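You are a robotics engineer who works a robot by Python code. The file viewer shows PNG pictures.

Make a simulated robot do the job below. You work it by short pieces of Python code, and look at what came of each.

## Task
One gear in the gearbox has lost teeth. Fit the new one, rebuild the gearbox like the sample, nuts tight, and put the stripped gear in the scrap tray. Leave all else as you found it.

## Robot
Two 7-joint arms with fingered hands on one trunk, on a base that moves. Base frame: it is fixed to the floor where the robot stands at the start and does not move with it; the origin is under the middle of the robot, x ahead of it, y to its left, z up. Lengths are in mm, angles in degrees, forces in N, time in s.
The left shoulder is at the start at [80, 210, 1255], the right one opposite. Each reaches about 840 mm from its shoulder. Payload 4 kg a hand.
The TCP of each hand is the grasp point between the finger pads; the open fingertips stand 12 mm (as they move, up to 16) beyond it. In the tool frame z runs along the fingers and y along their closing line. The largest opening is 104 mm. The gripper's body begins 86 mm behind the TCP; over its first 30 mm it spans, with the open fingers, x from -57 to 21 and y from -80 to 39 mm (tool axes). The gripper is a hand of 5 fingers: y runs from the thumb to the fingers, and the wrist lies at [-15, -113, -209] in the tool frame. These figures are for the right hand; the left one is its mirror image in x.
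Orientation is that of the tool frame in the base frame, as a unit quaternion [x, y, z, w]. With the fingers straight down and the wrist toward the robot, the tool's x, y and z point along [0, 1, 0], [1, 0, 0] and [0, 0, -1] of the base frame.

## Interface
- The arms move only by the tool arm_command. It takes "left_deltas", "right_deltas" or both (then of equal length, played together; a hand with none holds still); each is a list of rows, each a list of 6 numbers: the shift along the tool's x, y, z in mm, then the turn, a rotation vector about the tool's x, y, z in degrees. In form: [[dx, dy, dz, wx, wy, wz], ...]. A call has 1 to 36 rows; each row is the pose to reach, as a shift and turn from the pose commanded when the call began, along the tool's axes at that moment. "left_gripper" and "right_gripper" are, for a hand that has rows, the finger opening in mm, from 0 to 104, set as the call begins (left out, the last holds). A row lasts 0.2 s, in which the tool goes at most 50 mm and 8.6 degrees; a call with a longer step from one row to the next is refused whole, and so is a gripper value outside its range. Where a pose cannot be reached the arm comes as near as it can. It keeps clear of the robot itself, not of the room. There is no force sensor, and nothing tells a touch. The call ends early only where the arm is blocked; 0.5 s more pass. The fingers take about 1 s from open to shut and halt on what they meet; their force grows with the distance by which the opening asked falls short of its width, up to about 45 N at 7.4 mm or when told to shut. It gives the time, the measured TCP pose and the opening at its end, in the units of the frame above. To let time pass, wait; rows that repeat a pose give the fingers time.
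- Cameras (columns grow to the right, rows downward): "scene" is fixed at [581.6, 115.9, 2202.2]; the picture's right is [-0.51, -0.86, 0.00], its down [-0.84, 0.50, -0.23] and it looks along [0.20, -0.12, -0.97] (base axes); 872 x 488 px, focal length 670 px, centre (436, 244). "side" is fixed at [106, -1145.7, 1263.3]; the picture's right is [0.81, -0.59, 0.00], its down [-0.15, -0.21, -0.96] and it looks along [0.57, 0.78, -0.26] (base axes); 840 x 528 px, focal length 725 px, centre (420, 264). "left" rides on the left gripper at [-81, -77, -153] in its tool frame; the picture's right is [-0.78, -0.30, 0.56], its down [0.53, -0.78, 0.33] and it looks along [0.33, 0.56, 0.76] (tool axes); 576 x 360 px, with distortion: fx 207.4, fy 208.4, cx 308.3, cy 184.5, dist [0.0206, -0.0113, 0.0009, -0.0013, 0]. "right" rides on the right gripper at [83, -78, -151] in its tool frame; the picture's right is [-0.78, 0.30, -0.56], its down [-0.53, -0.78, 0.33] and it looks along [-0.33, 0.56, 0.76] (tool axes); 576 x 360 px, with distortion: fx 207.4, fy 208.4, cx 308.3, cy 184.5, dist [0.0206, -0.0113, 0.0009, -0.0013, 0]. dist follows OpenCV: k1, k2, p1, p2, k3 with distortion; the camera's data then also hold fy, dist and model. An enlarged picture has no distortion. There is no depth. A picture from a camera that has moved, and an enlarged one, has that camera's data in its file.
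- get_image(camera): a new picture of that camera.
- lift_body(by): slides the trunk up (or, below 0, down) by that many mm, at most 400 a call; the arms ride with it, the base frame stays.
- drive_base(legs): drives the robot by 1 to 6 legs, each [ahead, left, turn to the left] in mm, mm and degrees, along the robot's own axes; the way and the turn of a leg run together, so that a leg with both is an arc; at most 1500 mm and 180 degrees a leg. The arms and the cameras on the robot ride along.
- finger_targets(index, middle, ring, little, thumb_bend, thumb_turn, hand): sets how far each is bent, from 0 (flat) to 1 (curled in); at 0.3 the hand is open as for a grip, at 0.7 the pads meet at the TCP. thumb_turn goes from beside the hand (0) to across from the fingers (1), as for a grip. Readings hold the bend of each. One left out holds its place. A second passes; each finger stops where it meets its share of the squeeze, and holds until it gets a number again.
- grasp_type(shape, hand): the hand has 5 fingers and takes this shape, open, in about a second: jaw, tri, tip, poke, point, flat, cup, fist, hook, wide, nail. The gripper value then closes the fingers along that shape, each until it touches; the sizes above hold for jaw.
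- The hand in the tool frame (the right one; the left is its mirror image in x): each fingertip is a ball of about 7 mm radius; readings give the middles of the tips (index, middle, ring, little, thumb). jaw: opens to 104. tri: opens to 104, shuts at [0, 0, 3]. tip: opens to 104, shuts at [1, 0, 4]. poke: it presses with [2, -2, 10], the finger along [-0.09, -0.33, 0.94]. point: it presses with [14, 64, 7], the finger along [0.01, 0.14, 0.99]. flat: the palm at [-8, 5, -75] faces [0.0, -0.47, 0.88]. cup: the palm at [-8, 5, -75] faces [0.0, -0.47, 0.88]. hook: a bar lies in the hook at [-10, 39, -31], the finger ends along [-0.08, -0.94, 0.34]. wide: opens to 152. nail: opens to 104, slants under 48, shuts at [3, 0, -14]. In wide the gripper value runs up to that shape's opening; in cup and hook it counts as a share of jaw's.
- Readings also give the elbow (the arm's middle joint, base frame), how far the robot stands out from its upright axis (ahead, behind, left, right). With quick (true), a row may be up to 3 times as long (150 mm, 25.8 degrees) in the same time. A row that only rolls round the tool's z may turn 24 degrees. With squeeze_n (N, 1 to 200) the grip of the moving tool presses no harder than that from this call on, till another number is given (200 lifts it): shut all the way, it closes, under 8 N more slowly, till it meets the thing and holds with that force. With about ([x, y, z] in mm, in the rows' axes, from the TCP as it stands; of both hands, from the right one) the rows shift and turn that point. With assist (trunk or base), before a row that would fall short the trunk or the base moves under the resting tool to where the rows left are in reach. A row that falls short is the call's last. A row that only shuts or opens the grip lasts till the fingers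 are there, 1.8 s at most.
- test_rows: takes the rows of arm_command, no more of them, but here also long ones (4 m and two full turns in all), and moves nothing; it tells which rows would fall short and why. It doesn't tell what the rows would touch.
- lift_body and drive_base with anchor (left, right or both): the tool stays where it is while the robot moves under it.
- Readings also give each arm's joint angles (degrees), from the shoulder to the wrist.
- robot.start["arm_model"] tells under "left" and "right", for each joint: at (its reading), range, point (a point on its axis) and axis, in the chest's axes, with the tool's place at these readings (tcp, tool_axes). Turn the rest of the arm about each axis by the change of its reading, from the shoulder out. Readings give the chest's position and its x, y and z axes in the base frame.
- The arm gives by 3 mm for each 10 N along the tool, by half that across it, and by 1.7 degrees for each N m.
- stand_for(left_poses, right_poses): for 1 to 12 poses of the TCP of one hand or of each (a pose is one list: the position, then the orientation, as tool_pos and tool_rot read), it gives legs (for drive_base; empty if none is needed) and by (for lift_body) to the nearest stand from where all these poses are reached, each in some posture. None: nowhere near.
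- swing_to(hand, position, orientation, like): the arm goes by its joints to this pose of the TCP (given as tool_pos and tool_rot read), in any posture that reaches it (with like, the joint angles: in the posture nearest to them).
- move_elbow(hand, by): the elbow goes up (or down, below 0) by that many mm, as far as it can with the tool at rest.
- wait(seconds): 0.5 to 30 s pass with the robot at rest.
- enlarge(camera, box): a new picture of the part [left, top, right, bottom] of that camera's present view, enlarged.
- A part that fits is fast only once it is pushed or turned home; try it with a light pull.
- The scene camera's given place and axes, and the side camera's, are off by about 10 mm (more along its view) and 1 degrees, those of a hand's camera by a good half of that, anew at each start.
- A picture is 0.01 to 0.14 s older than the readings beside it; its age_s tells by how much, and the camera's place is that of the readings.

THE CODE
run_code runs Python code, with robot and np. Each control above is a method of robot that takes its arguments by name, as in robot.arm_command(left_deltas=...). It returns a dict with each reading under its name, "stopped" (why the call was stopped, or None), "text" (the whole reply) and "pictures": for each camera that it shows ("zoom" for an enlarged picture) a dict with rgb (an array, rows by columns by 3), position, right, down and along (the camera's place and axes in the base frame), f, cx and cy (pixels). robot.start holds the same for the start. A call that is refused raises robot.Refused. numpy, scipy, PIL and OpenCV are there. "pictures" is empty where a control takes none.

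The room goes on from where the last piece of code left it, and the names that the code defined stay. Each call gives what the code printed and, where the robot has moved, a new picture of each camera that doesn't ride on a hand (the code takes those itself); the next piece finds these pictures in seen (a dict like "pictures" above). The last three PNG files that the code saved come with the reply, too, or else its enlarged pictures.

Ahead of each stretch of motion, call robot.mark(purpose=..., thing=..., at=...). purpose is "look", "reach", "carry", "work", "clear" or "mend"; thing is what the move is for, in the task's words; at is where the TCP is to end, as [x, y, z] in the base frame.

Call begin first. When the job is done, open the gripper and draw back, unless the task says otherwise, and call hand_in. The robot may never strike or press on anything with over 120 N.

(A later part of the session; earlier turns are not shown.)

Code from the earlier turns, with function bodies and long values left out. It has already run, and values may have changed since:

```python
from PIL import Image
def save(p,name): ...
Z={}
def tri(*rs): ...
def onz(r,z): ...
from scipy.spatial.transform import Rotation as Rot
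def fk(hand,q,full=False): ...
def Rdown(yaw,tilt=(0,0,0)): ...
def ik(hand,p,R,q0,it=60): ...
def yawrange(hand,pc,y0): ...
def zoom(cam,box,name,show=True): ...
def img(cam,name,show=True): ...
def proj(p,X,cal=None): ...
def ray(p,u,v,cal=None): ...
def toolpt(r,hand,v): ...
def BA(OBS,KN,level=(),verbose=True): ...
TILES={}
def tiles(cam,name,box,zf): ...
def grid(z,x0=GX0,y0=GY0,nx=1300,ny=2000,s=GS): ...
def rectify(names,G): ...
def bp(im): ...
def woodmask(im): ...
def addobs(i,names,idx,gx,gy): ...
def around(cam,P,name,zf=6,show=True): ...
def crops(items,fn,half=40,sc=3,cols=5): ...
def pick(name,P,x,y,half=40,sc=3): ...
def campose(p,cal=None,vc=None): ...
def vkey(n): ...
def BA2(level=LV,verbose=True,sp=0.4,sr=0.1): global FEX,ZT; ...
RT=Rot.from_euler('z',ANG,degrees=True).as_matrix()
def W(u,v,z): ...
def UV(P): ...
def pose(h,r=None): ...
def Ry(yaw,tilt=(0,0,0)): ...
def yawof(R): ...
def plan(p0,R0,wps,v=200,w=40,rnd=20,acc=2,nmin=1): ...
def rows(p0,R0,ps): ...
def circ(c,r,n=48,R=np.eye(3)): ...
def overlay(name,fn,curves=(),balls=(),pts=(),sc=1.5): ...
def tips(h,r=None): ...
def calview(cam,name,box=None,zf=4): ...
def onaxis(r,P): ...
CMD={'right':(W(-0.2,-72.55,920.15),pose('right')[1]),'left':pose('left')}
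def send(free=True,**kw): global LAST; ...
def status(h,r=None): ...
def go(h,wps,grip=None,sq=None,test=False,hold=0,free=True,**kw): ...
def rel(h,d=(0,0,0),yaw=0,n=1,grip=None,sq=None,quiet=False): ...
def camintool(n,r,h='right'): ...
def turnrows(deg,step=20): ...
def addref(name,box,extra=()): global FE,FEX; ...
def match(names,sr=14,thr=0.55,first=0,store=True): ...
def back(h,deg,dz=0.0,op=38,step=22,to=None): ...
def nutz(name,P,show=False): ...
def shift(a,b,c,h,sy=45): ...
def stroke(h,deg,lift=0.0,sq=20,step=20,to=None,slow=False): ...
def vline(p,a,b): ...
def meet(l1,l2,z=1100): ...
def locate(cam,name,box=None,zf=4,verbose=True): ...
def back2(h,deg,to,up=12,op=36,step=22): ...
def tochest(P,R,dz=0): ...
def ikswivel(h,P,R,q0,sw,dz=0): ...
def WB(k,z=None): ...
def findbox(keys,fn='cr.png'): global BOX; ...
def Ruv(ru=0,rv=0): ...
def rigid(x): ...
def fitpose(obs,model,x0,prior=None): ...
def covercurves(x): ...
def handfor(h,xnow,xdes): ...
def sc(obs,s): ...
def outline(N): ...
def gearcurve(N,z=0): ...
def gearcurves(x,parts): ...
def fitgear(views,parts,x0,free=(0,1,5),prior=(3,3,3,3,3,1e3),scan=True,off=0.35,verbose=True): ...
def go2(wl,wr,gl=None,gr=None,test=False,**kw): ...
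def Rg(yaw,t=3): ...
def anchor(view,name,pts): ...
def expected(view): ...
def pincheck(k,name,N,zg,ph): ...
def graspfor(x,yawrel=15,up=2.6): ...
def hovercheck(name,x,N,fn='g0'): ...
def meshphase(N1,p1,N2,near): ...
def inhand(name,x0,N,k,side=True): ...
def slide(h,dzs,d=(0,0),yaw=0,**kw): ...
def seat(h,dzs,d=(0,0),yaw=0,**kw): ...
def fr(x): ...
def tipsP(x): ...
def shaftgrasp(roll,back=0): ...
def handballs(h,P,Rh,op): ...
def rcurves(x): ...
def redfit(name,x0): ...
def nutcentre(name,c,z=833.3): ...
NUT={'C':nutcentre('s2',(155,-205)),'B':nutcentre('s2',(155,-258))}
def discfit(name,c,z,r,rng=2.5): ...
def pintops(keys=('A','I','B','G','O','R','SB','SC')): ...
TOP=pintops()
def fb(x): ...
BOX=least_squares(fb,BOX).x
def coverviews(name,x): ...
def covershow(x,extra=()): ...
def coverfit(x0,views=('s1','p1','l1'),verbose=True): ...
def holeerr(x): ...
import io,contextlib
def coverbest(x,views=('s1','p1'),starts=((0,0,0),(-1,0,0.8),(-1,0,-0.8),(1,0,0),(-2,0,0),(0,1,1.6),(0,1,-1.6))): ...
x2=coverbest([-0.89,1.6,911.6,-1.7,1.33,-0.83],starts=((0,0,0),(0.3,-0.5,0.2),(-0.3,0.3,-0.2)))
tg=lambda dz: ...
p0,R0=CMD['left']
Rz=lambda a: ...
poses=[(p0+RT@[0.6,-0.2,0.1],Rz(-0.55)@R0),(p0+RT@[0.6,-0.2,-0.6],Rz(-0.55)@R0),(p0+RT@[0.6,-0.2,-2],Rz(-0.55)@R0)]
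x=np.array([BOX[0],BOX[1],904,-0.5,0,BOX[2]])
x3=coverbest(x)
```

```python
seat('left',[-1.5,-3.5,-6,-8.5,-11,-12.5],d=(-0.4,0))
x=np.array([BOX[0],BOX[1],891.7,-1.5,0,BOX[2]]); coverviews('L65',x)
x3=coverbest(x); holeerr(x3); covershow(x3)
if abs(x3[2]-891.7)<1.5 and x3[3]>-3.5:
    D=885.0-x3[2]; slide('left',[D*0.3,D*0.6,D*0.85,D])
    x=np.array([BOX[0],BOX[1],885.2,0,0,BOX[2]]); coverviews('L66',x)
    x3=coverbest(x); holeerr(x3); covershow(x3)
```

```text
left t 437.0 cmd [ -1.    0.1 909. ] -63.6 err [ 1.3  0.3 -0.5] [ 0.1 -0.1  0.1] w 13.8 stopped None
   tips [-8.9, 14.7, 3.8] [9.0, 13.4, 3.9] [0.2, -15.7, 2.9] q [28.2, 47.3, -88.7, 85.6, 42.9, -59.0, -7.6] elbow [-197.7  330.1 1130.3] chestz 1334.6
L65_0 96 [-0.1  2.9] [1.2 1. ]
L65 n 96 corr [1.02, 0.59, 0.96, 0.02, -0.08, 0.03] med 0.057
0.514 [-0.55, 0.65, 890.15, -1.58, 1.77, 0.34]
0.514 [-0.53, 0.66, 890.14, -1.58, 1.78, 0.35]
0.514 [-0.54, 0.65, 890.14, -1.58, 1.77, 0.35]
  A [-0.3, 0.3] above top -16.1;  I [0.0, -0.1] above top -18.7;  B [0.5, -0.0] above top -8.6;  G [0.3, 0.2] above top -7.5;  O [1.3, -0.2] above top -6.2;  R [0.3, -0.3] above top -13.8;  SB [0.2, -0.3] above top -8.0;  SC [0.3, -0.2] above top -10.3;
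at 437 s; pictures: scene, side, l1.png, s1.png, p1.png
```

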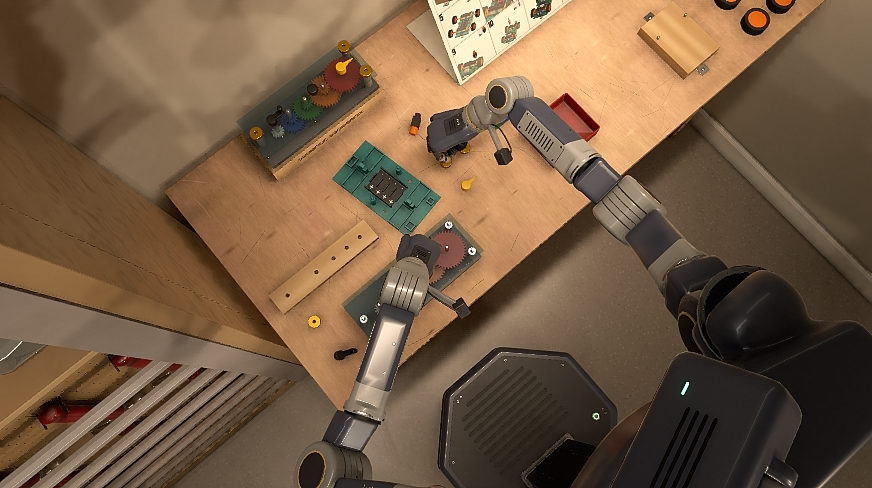

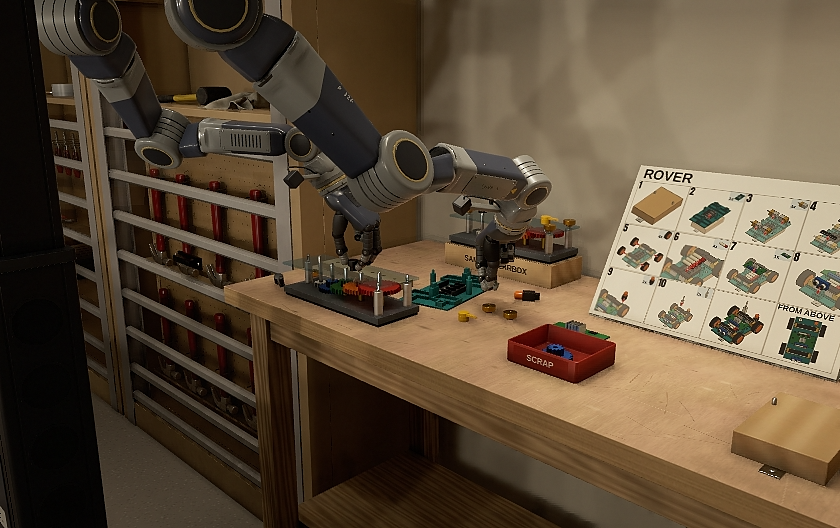

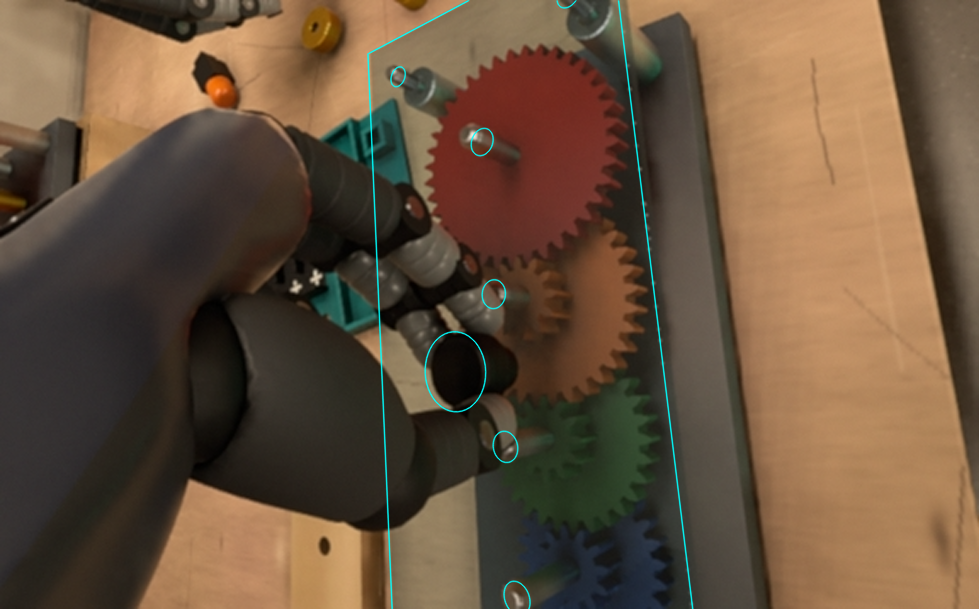

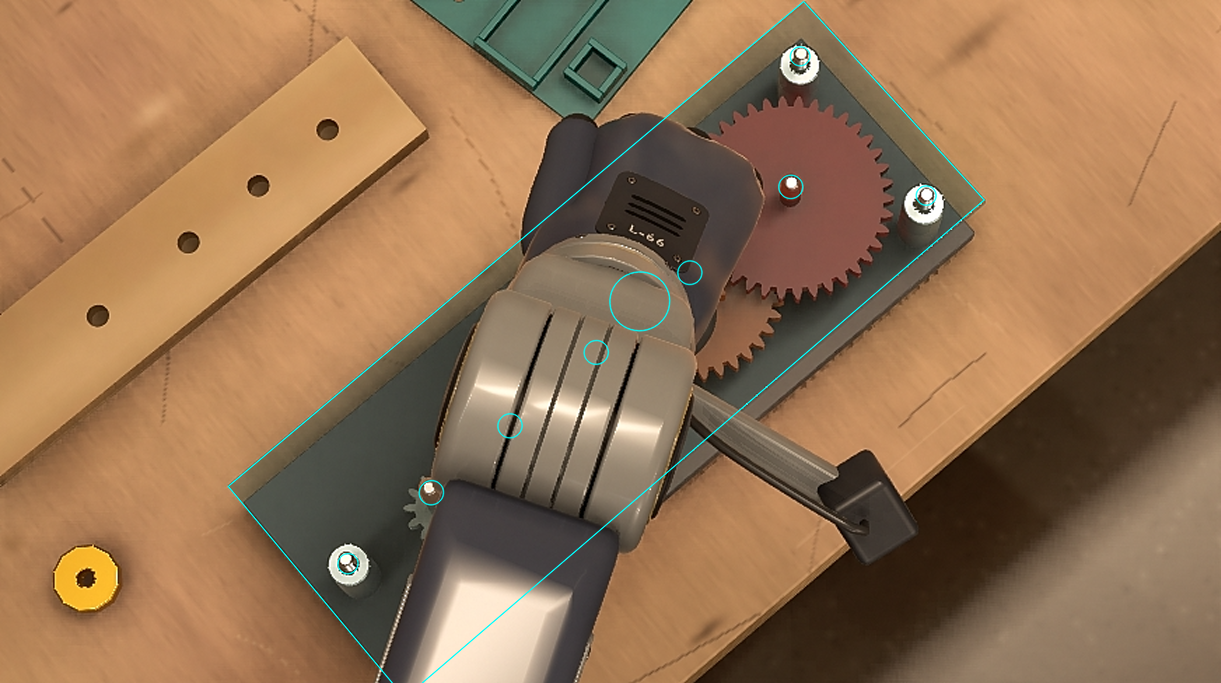

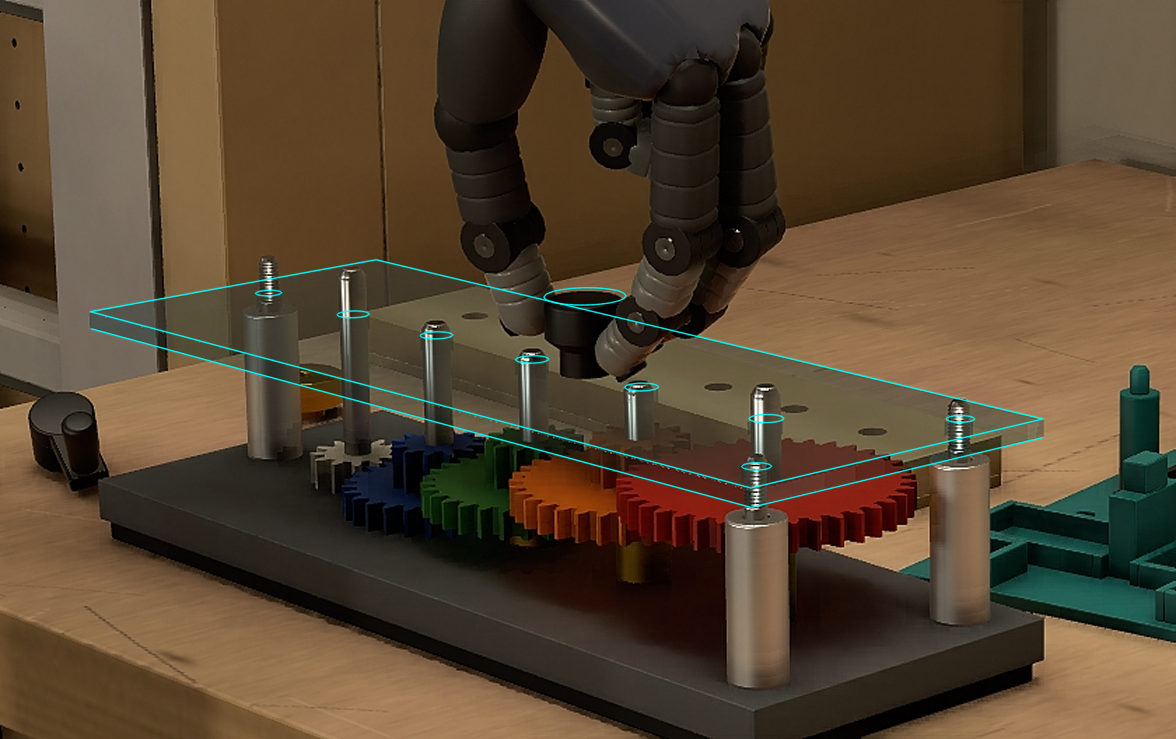

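```python
p0,R0=CMD['left']; c=W(-0.6,0.6,905)
def lean(f,dz): Rr=Ruv(-8*f,0); return c+Rr@(p0-c)+[0,0,dz],Rr@R0
print((R0[:,2]@RT).round(3),(lean(1,0)[1][:,2]@RT).round(3))
send(free=False,left_deltas=rows(p0,R0,[lean(0.25,-0.8),lean(0.6,-2),lean(0.9,-3.4),lean(1,-4)])); status('left')
robot.mark(purpose='clear',thing='cover',at=[float(v) for v in CMD['left'][0]+[0,0,30]])
rel('left',(0,0,0.8),n=1,grip=25)
x=np.array([BOX[0],BOX[1],885.2,0,0,BOX[2]]); coverviews('L66',x)
x3=coverbest(x); holeerr(x3); covershow(x3)
```

```text
[ 0.1  0.2 -1. ] [ 0.1  0.1 -1. ]
left t 438.4 cmd [ -1.    0.7 905. ] -64.0 err [0.5 0.1 1. ] [0.2 0.2 0.2] w 13.6 stopped None
   tips [-8.4, 14.7, 4.6] [9.2, 12.7, 4.1] [0.2, -15.7, 2.9] q [34.9, 43.8, -89.3, 86.0, 48.4, -52.2, -15.0] elbow [-224.2  340.7 1116.8] chestz 1334.6
left t 439.7 cmd [ -1.    0.7 905.8] -64.0 err [0.7 0.6 0.6] [ 0.3  0.4 -0.1] w 24.7 stopped None
   tips [-8.5, 20.1, 4.3] [7.7, 21.0, 3.8] [0.3, -21.5, 3.0] q [34.9, 43.9, -89.2, 85.9, 48.5, -52.3, -15.1] elbow [-227.6  341.1 1117.7] chestz 1334.6
L66_0 101 [0.4 0.6] [0.3 0.5]
L66 n 101 corr [0.72, 0.3, -0.06, -0.03, 0.03, 0.04] med 0.075
0.478 [-0.44, 0.45, 885.87, 0.03, -0.03, 0.3]
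0.478 [-0.41, 0.43, 885.86, 0.03, -0.01, 0.28]
0.478 [-0.44, 0.45, 885.88, 0.04, -0.03, 0.3]
  A [0.1, 0.3] above top -16.3;  I [0.4, -0.1] above top -20.1;  B [0.8, -0.0] above top -11.1;  G [0.5, 0.1] above top -11.1;  O [1.5, -0.3] above top -11.1;  R [0.4, -0.4] above top -20.2;  SB [0.3, -0.4] above top -16.5;  SC [0.5, -0.3] above top -16.5;
at 440 s; pictures: scene, side, l1.png, s1.png, p1.png
```

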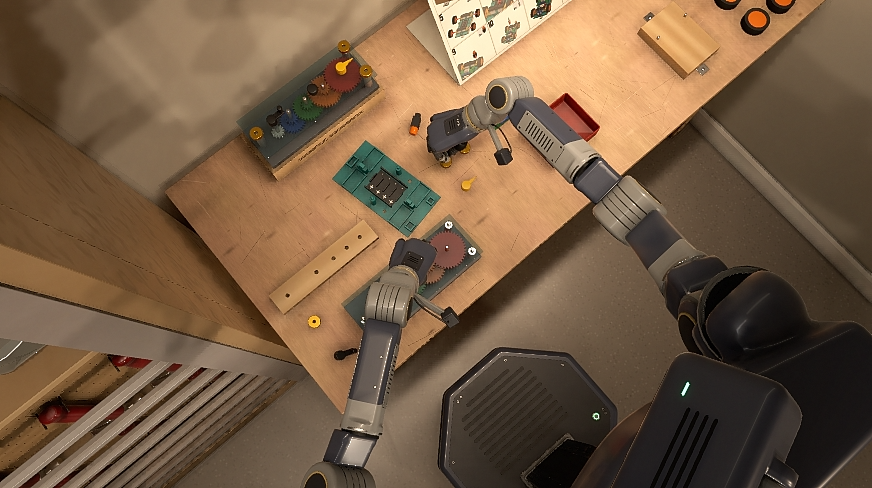

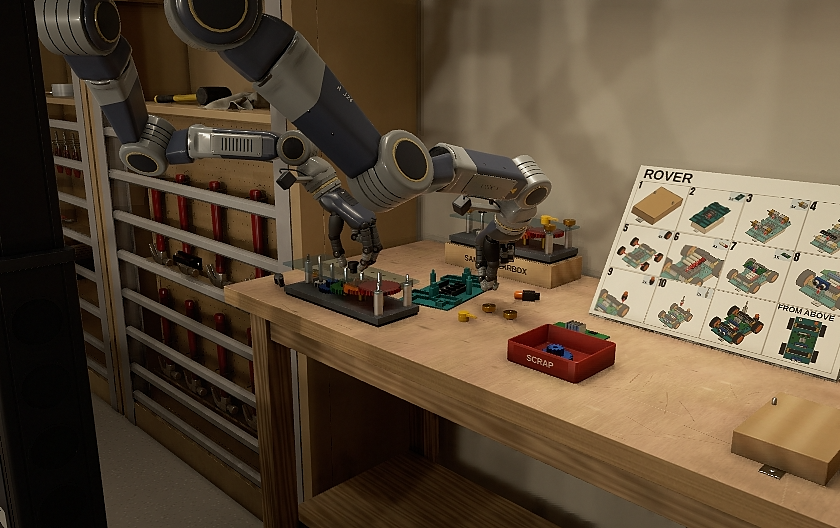

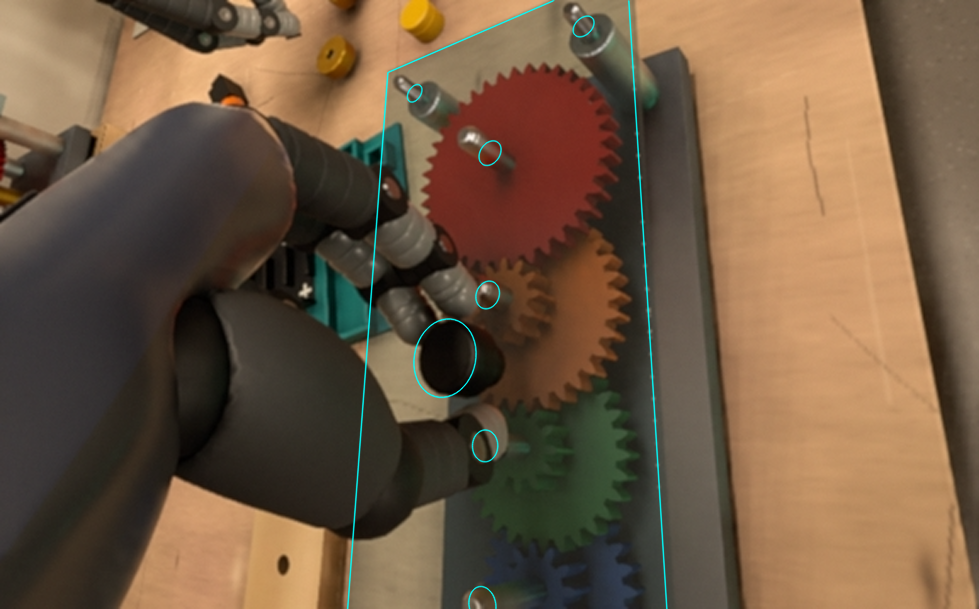

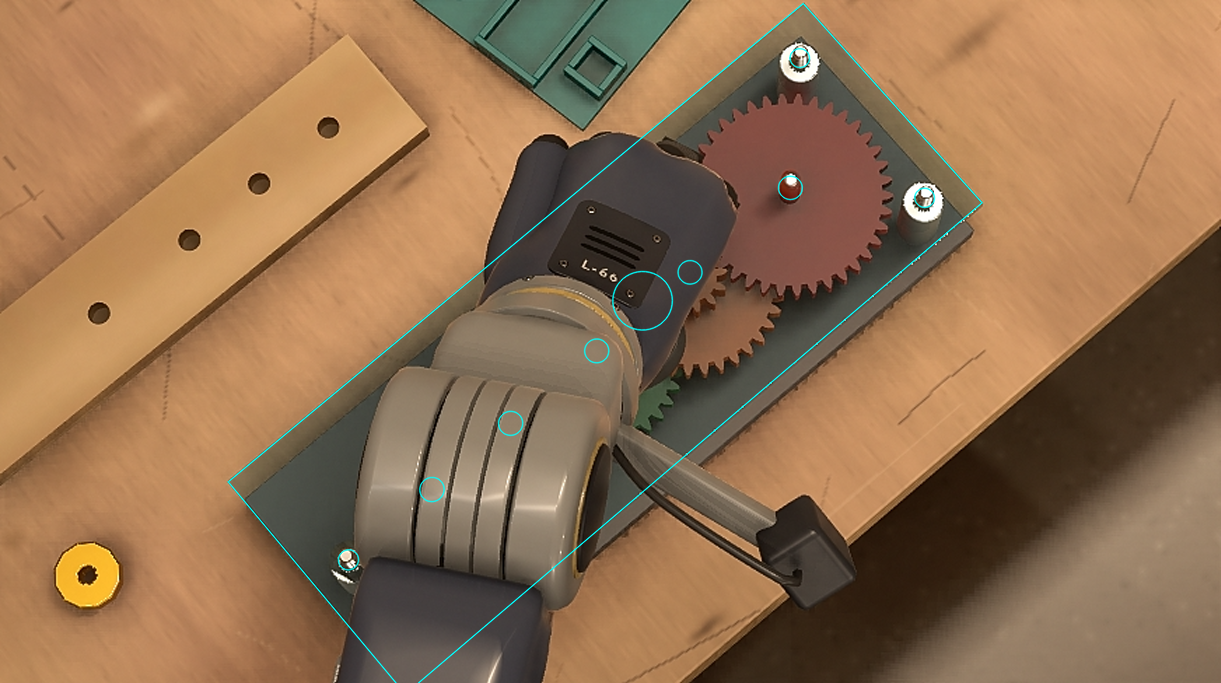

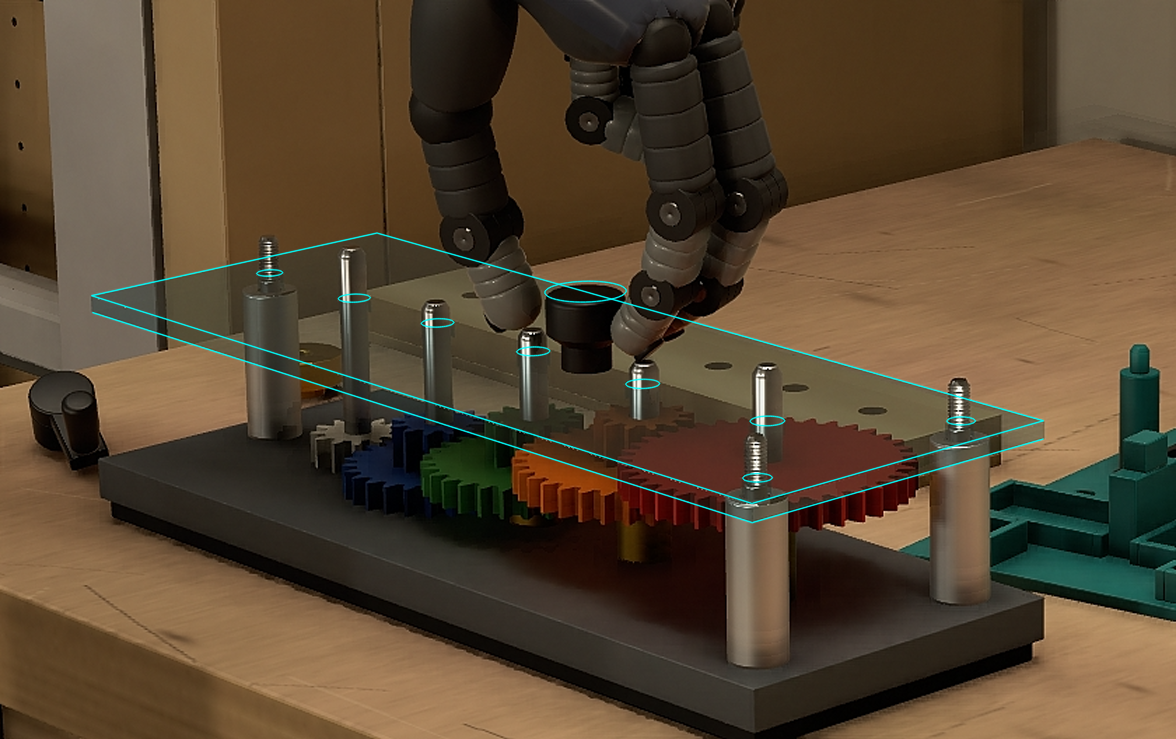

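```python
around('scene',W(68,222,833),'s2',12,False); NUT['A']=nutcentre('s2',(68,222)); print(NUT)
pL,RL=CMD['left']; pR,RR=CMD['right']
wl=[(pL+[0,0,12],RL,50),(pL+[0,0,30],RL),(W(45,165,935),Ry(-15)),(W(*NUT['A'],885),Ry(5)),(W(*NUT['A'],853),Ry(5),90)]
wr=[(W(*NUT['C'],853),Ry(58))]
robot.mark(purpose='reach',thing='nuts',at=[float(v) for v in W(*NUT['C'],832)])
if go2(wl,wr,test=True): go2(wl,wr,gl=36,gr=36)
def nutview(h,name,c,z,fn):
    locate(h,name); around(h,W(*c,z),fn,3.6,False); Z[fn]['view']=name
    overlay(fn,fn+'.png',[circ(W(*c,z),13),circ(W(*c,z),3.2)],tips(h),sc=1.5)
nutview('left','L67',NUT['A'],833.3,'l1'); nutview('right','R67',NUT['C'],833.3,'g0')
print(expected('R67'))
```

```text
{'C': array([ 154.9, -204.3]), 'B': array([ 153.4, -255.8]), 'A': array([ 67.4, 223.3])}
14 every row is in reach
left fingertips at the last pose, as now bent (base frame): [[853.0, 227.0, 849.0], [849.0, 243.0, 849.0], [820.0, 253.0, 915.0], [816.0, 264.0, 921.0], [811.0, 225.0, 850.0]]
right fingertips at the last pose, as now bent (base frame): [[974.0, -175.0, 850.0], [990.0, -185.0, 851.0], [1002.0, -193.0, 919.0], [1013.0, -199.0, 924.0], [980.0, -178.0, 852.0]]
left t 443.0 cmd [ 67.5 223.6 852.9] 5.0 err [ 0.5  1.5 -0.5] [0.1 0.2 0.1] w 33.9 stopped None
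   tips [-9.2, 26.0, 5.1] [8.3, 24.2, 3.7] [-0.2, -26.4, 3.4] q [58.4, 28.1, -80.9, 80.2, 9.7, -52.6, 31.0] elbow [-331.9  334.7 1068.9] chestz 1334.4
right t 443.0 cmd [ 154.8 -204.5  853. ] 58.1 err [-0.6 -1.   0.1] [0.2 0.2 0.2] w 34.8 stopped None
   tips [9.5, 24.7, 4.2] [-9.1, 25.0, 3.8] [0.3, -26.5, 2.1] q [20.7, 49.0, -35.7, 29.6, 64.6, -60.8, -76.5] elbow [-188.3 -300.1 1125.1] chestz 1334.4
L67_0 126 [1.9 2. ] [0.6 0.9]
L67 n 126 corr [-0.7, 0.72, 1.33, 0.13, -0.01, -0.02] med 0.039
R67_0 111 [1.6 0.3] [1.  0.7]
R67 n 111 corr [-1.11, -1.5, 0.56, 0.13, 0.06, -0.03] med 0.052
(array([ 154.9, -202.7,  850.3]), array([-1.4,  2.2]))
at 443 s; pictures: scene, side, l1.png, g0.png
```

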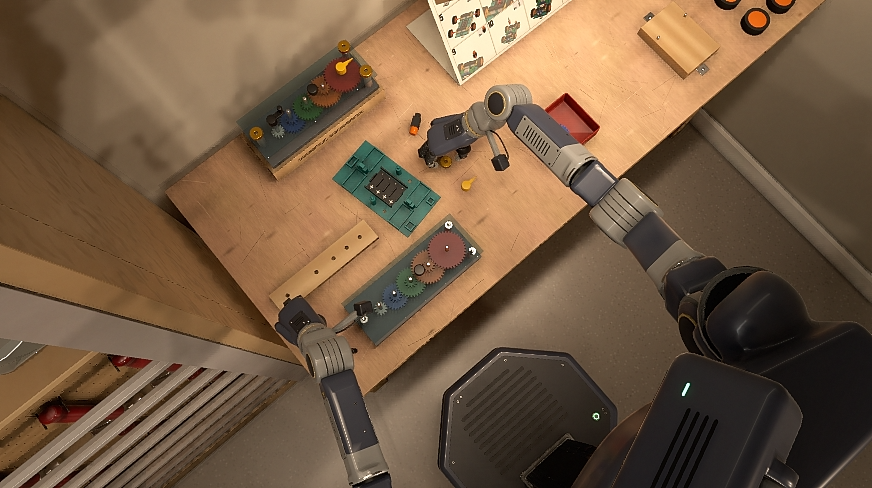

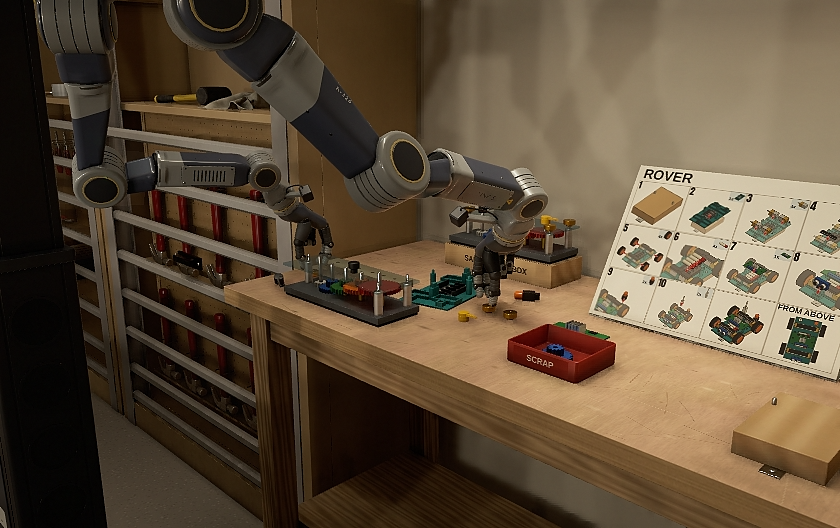

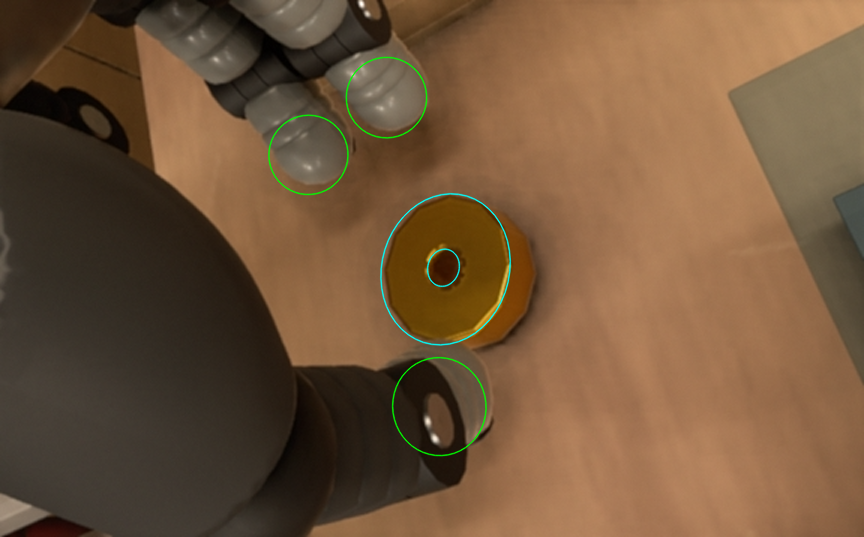

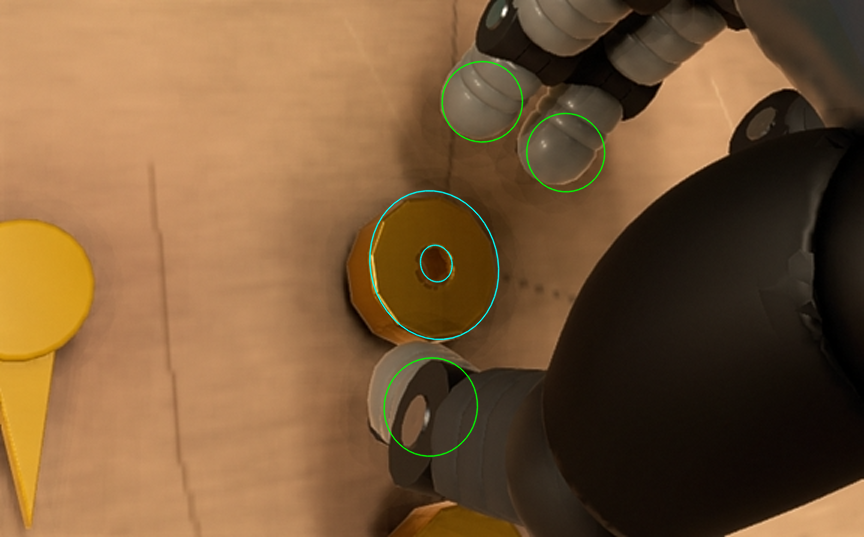

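```python
def both(pl_,pr_,free=False,**kw):
    n=max(len(pl_),len(pr_)); pl_=pl_+[pl_[-1]]*(n-len(pl_)); pr_=pr_+[pr_[-1]]*(n-len(pr_))
    return send(free=free,left_deltas=rows(*CMD['left'],pl_),right_deltas=rows(*CMD['right'],pr_),**kw)
pL,RL=CMD['left']; pR,RR=CMD['right']; fr=(0.3,0.7,0.93,1)
both([(pL+RT@np.array([-0.3,-0.8,-20.6])*f,RL) for f in fr],[(pR+RT@np.array([-0.2,-1.2,-20.2])*f,RR) for f in fr])
both([CMD['left']]*2,[CMD['right']]*2,left_gripper=19.5,right_gripper=19.5,squeeze_n=15); status('left'); status('right')
around('left',W(*NUT['A'],833),'l1',3.6,True); around('right',W(*NUT['C'],833),'g0',3.6,True)
TOP.update(pintops(('SB','SC','I','R')))
pL,RL=CMD['left']; pR,RR=CMD['right']
wl=[(pL+[0,0,15],RL,70),(pL+[0,0,88],Ry(15)),(W(*TOP['A'],926),Ry(55)),(W(*TOP['A'],915),Ry(60),60)]
wr=[(pR+[0,0,15],RR,70),(pR+RT@[-15,10,88],Ry(64)),(W(*TOP['SC'],926),Ry(104)),(W(*TOP['SC'],915),Ry(110),60)]
print(go2(wl,wr,test=True))
```

```text
left t 445.4 cmd [ 67.2 222.8 832.3] 5.0 err [ 1.3 -0.5  1.1] [ 0.   0.1 -0. ] w 21.0 stopped None
   tips [-9.4, 14.2, 2.7] [9.4, 15.9, 2.7] [-1.3, -16.7, 2.5] q [57.9, 26.8, -80.9, 77.0, 8.3, -49.3, 31.2] elbow [-330.2  328.4 1067.1] chestz 1334.4
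right t 445.4 cmd [ 154.6 -205.7  832.8] 58.1 err [ 1.9  0.4 -0.6] [0.1 0.1 0.1] w 21.2 stopped None
   tips [9.2, 15.8, 2.9] [-9.6, 16.7, 3.1] [-0.3, -15.4, 1.6] q [18.4, 50.1, -34.0, 22.8, 66.6, -58.2, -81.4] elbow [-181.1 -290.9 1130.6] chestz 1334.4
SB [-36.14, -108.36] off [0.35, 0.21] 0.98
SC [35.68, -108.01] off [0.17, 0.22] 0.97
I [-1.47, 103.27] off [0.02, -0.33] 0.92
R [-0.48, -72.22] off [0.18, 0.18] 0.96
10 every row is in reach
left fingertips at the last pose, as now bent (base frame): [[789.0, 150.0, 912.0], [773.0, 158.0, 912.0], [749.0, 143.0, 975.0], [738.0, 146.0, 980.0], [769.0, 124.0, 913.0]]
right fingertips at the last pose, as now bent (base frame): [[833.0, -92.0, 911.0], [849.0, -82.0, 911.0], [874.0, -96.0, 975.0], [884.0, -90.0, 981.0], [856.0, -116.0, 912.0]]
True
at 445 s; pictures: scene, side, l1.png, g0.png, cr.png
```

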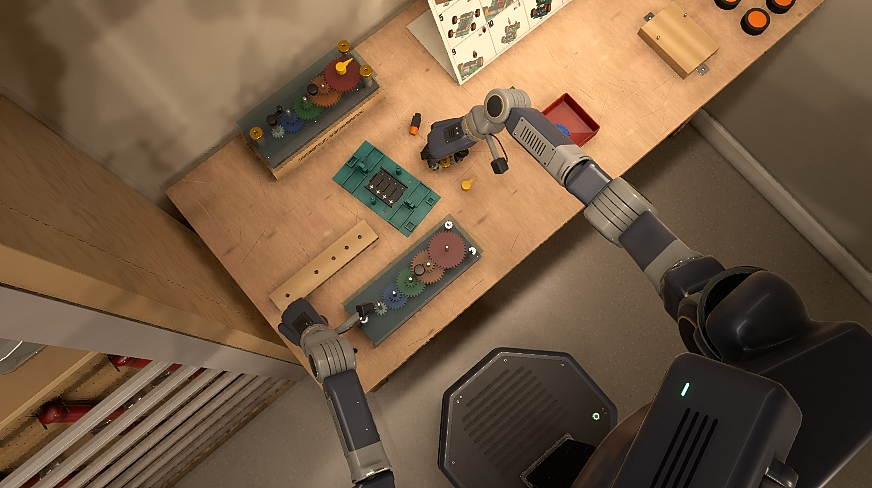

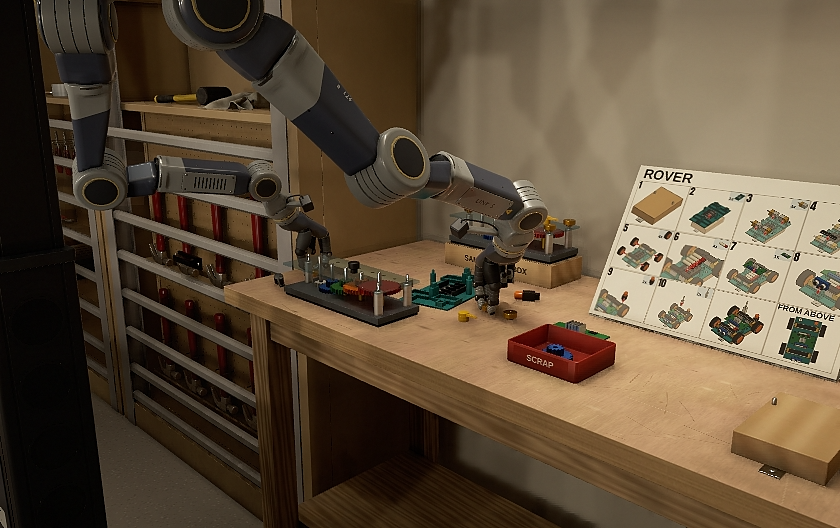

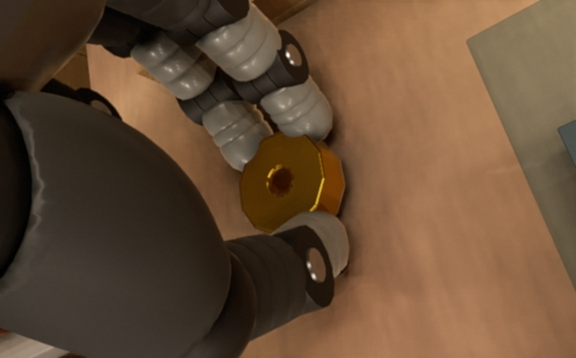

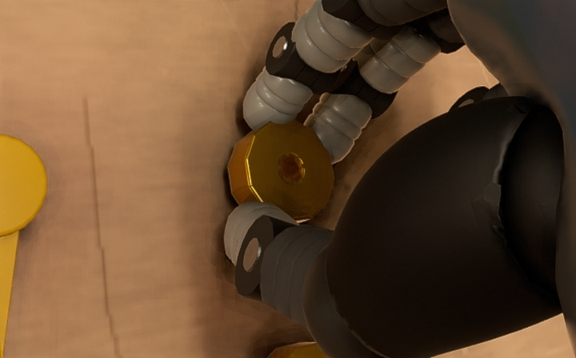

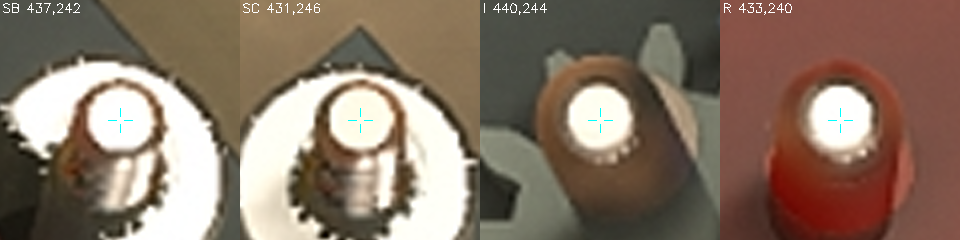

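```python
robot.mark(purpose='carry',thing='nuts onto their studs',at=[float(v) for v in W(*TOP['SC'],902)])
go2(wl,wr)
def ngon(x,z=0,r=13.0):
    o,R=rigid(x); a=np.radians(np.arange(13)*30); return o+np.c_[r*np.cos(a),r*np.sin(a),np.full(13,z)]@R.T
def nutcurves(x):
    o,R=rigid(x); return [ngon(x,-0.4),ngon(x,-10),circ(o,3.2,R=R),circ(o-14*R[:,2],6,R=R)]
def nutlook(h,name,k,z,fn,sfn):
    c=TOP[k]; locate(h,name); around(h,W(*c,z),fn,4.5,False); Z[fn]['view']=name
    around('side',W(*c,z-12),sfn,14,False)
nutlook('left','L68','A',915.6,'l1','pA'); nutlook('right','R68','SC',915.6,'g0','pC')
def pair(items,fn):
    ims=[]
    for n,cv,sc in items: overlay(n,'_t.png',cv,sc=sc); ims.append(np.array(Image.open('_t.png')))
    H=max(i.shape[0] for i in ims); Image.fromarray(np.hstack([np.pad(i,((0,H-i.shape[0]),(0,0),(0,0))) for i in ims])).save(fn)
for k,a,b in (('A','l1','pA'),('SC','g0','pC')):
    cv=nutcurves(np.r_[TOP[k],915.6,0,0,0])+[circ(W(*TOP[k],897.3),2)]
    pair([(a,cv,1.3),(b,cv,0.9)],'n'+k+'.png')
```

```text
left t 447.9 cmd [ -0.8 143.3 915.2] 60.0 err [1.9 0.4 0.7] [ 0.1 -0.   0. ] w 19.5 stopped None
   tips [-8.7, 15.7, 4.0] [8.1, 17.2, 4.1] [0.0, -19.3, 3.3] q [19.5, 25.7, -62.8, 87.5, -14.5, -106.2, 96.3] elbow [-275.6  262.7 1060.6] chestz 1333.9
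right t 447.9 cmd [  35.5 -108.1  914.9] 110.0 err [-0.6 -0.5 -0.3] [0.2 0.1 0.1] w 19.7 stopped None
   tips [8.7, 15.8, 3.6] [-8.9, 17.6, 3.3] [1.7, -16.9, 3.0] q [21.3, 45.2, -47.4, 54.3, 68.5, -91.8, -94.5] elbow [-199. -301. 1115.] chestz 1333.9
L68_0 73 [-0.2  0.2] [0.4 0.7]
L68 n 73 corr [-0.37, -1.21, 0.59, 0.06, -0.01, 0.06] med 0.048
R68_0 15 [-1.9  0.3] [0.2 0.2]
R68 n 15 corr [0.0, -1.79, -1.09, -0.01, 0.0, 0.02] med 0.067
at 448 s; pictures: scene, side, nA.png, _t.png, nSC.png
```

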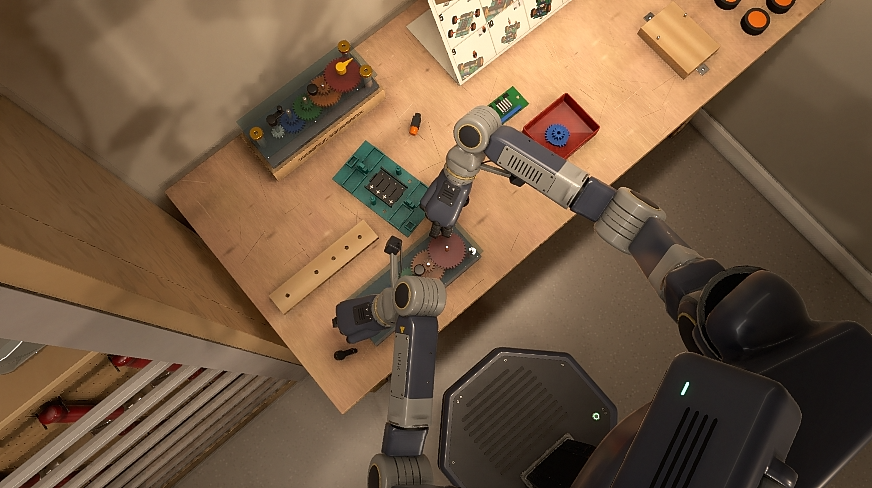

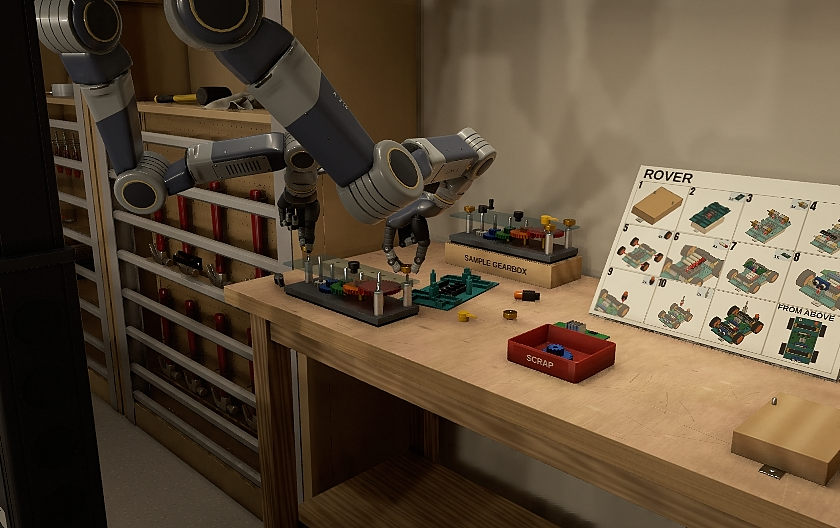

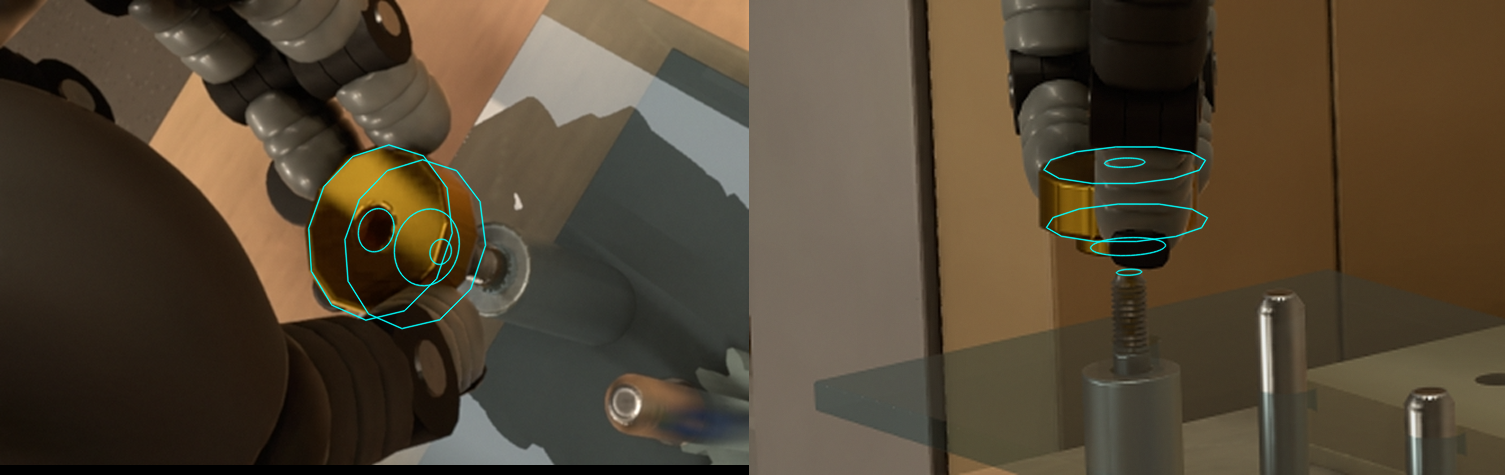

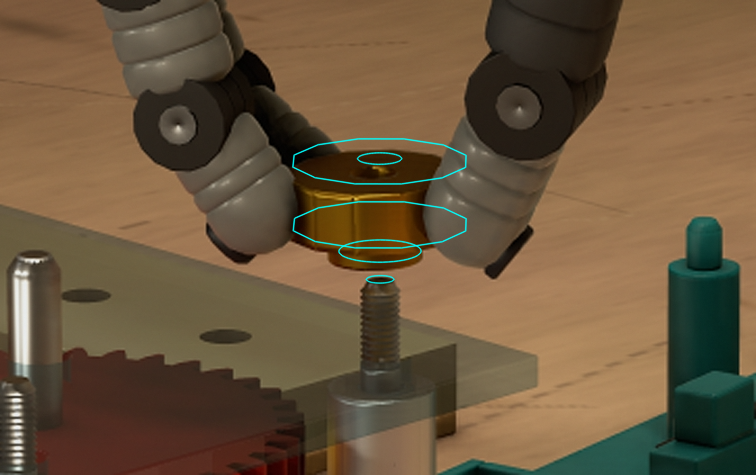

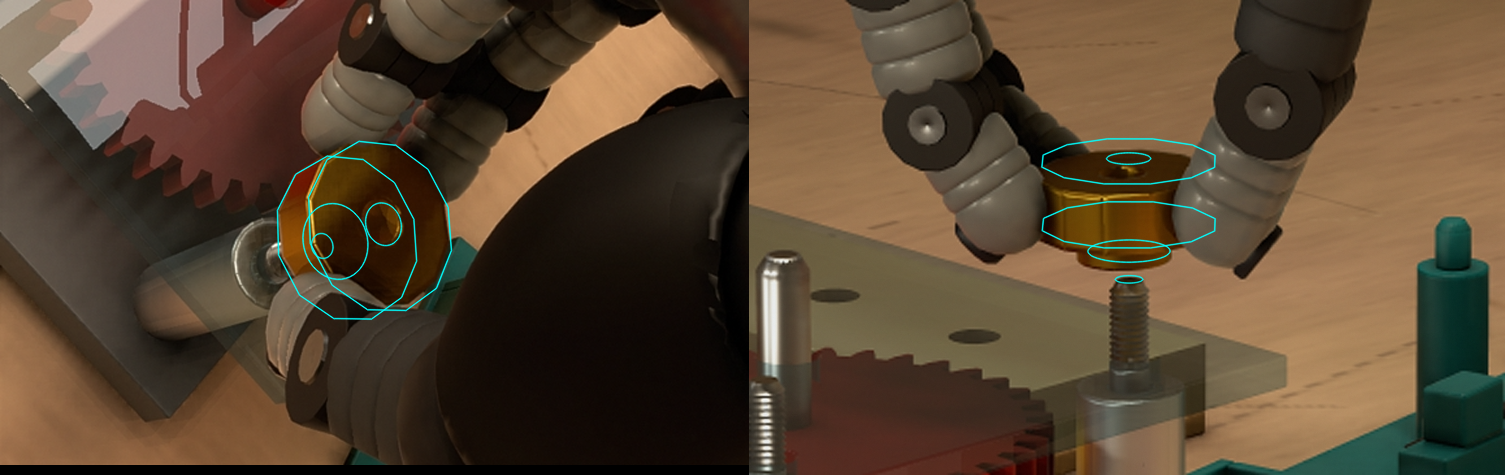

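```python
a=tri(ray(Z['g0'],388/1.3,221/1.3),ray(Z['pC'],376/0.9,172/0.9)); print('C',UV(a[0]),a[1],TOP['SC'])
b=tri(ray(Z['l1'],376/1.3,226/1.3),ray(Z['pA'],(1119-749)/0.9,170/0.9)); print('A',UV(b[0]),b[1],TOP['A'])
print('stud C top seen',UV(onaxis(ray(Z['pC'],381/0.9,283/0.9),W(*TOP['SC'],897))) if False else '', proj(Z['pC'],W(*TOP['SC'],897.3))*0.9, proj(Z['pA'],W(*TOP['A'],897.3))*0.9+[749,0])
# check of the hand cameras against the gearbox itself
print('I top in left view',proj(Z['l1'],W(*TOP['I'],901))*1.3,' post C top in right view',proj(Z['g0'],W(*TOP['SC'],879.9))*1.3,' post A',proj(Z['l1'],W(*TOP['A'],879.9))*1.3)
print(robot.start['arm_model']['right']['range'])
```

```text
C [  36.9 -105.6  913. ] [0.3, 0.3] [  35.7 -108. ]
A [ -1.2 144.8 914. ] [0.1, 0.1] [ -1.3 143.2]
stud C top seen  [380.1 279.3] [1129.1  272.2]
I top in left view [623.7 404.7]  post C top in right view [271.6 263.9]  post A [493.9 269.7]
[[-107.0, 107.0], [-66.0, 124.0], [-147.0, 147.0], [2.0, 147.0], [-164.0, 164.0], [-115.0, 115.0], [-172.0, 172.0]]
at 448 s; pictures: none, as the robot has not moved
```

```python
NIC={}
for h,fn,P in (('right','g0',a[0]),('left','l1',b[0])):
    oc,Rc=campose(Z[fn]); NIC[h]=Rc.T@(P-oc)
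def nutpos(h,name):
    locate(h,name,verbose=False); oc,Rc=campose(Z[TILES[name][0]]); return UV(oc+Rc@NIC[h])
pL,RL=CMD['left']; pR,RR=CMD['right']
both([(pL+RT@[-0.1,-1.5,-0.5],RL)],[(pR+RT@[-1.2,-2.3,0.2],RR)])
nA=nutpos('left','L69'); nC=nutpos('right','R69'); print('A',nA,nA[:2]-TOP['A'],'C',nC,nC[:2]-TOP['SC'])
for h,k,fn,sfn,nm,nn_ in (('left','A','l1','pA','L69',nA),('right','SC','g0','pC','R69',nC)):
    around(h,W(*nn_),fn,4.5,False); Z[fn]['view']=nm; around('side',W(*TOP[k],903),sfn,14,False)
    cv=nutcurves(np.r_[nn_,0,0,0])+[circ(W(*TOP[k],897.3),2),circ(W(*TOP[k],879.9),8)]
    pair([(fn,cv,1.3),(sfn,cv,0.9)],'n'+k+'.png')
import os; os.remove('_t.png')
```

```text
L69_0 76 [-0.3  1.2] [0.2 0.7]
R69_0 18 [-1.7  0. ] [0.2 0.3]
A [ -1.9 143.1 913. ] [-0.6 -0.1] C [  35.9 -107.1  913. ] [0.2 0.9]
at 449 s; pictures: scene, side, nA.png, nSC.png
```

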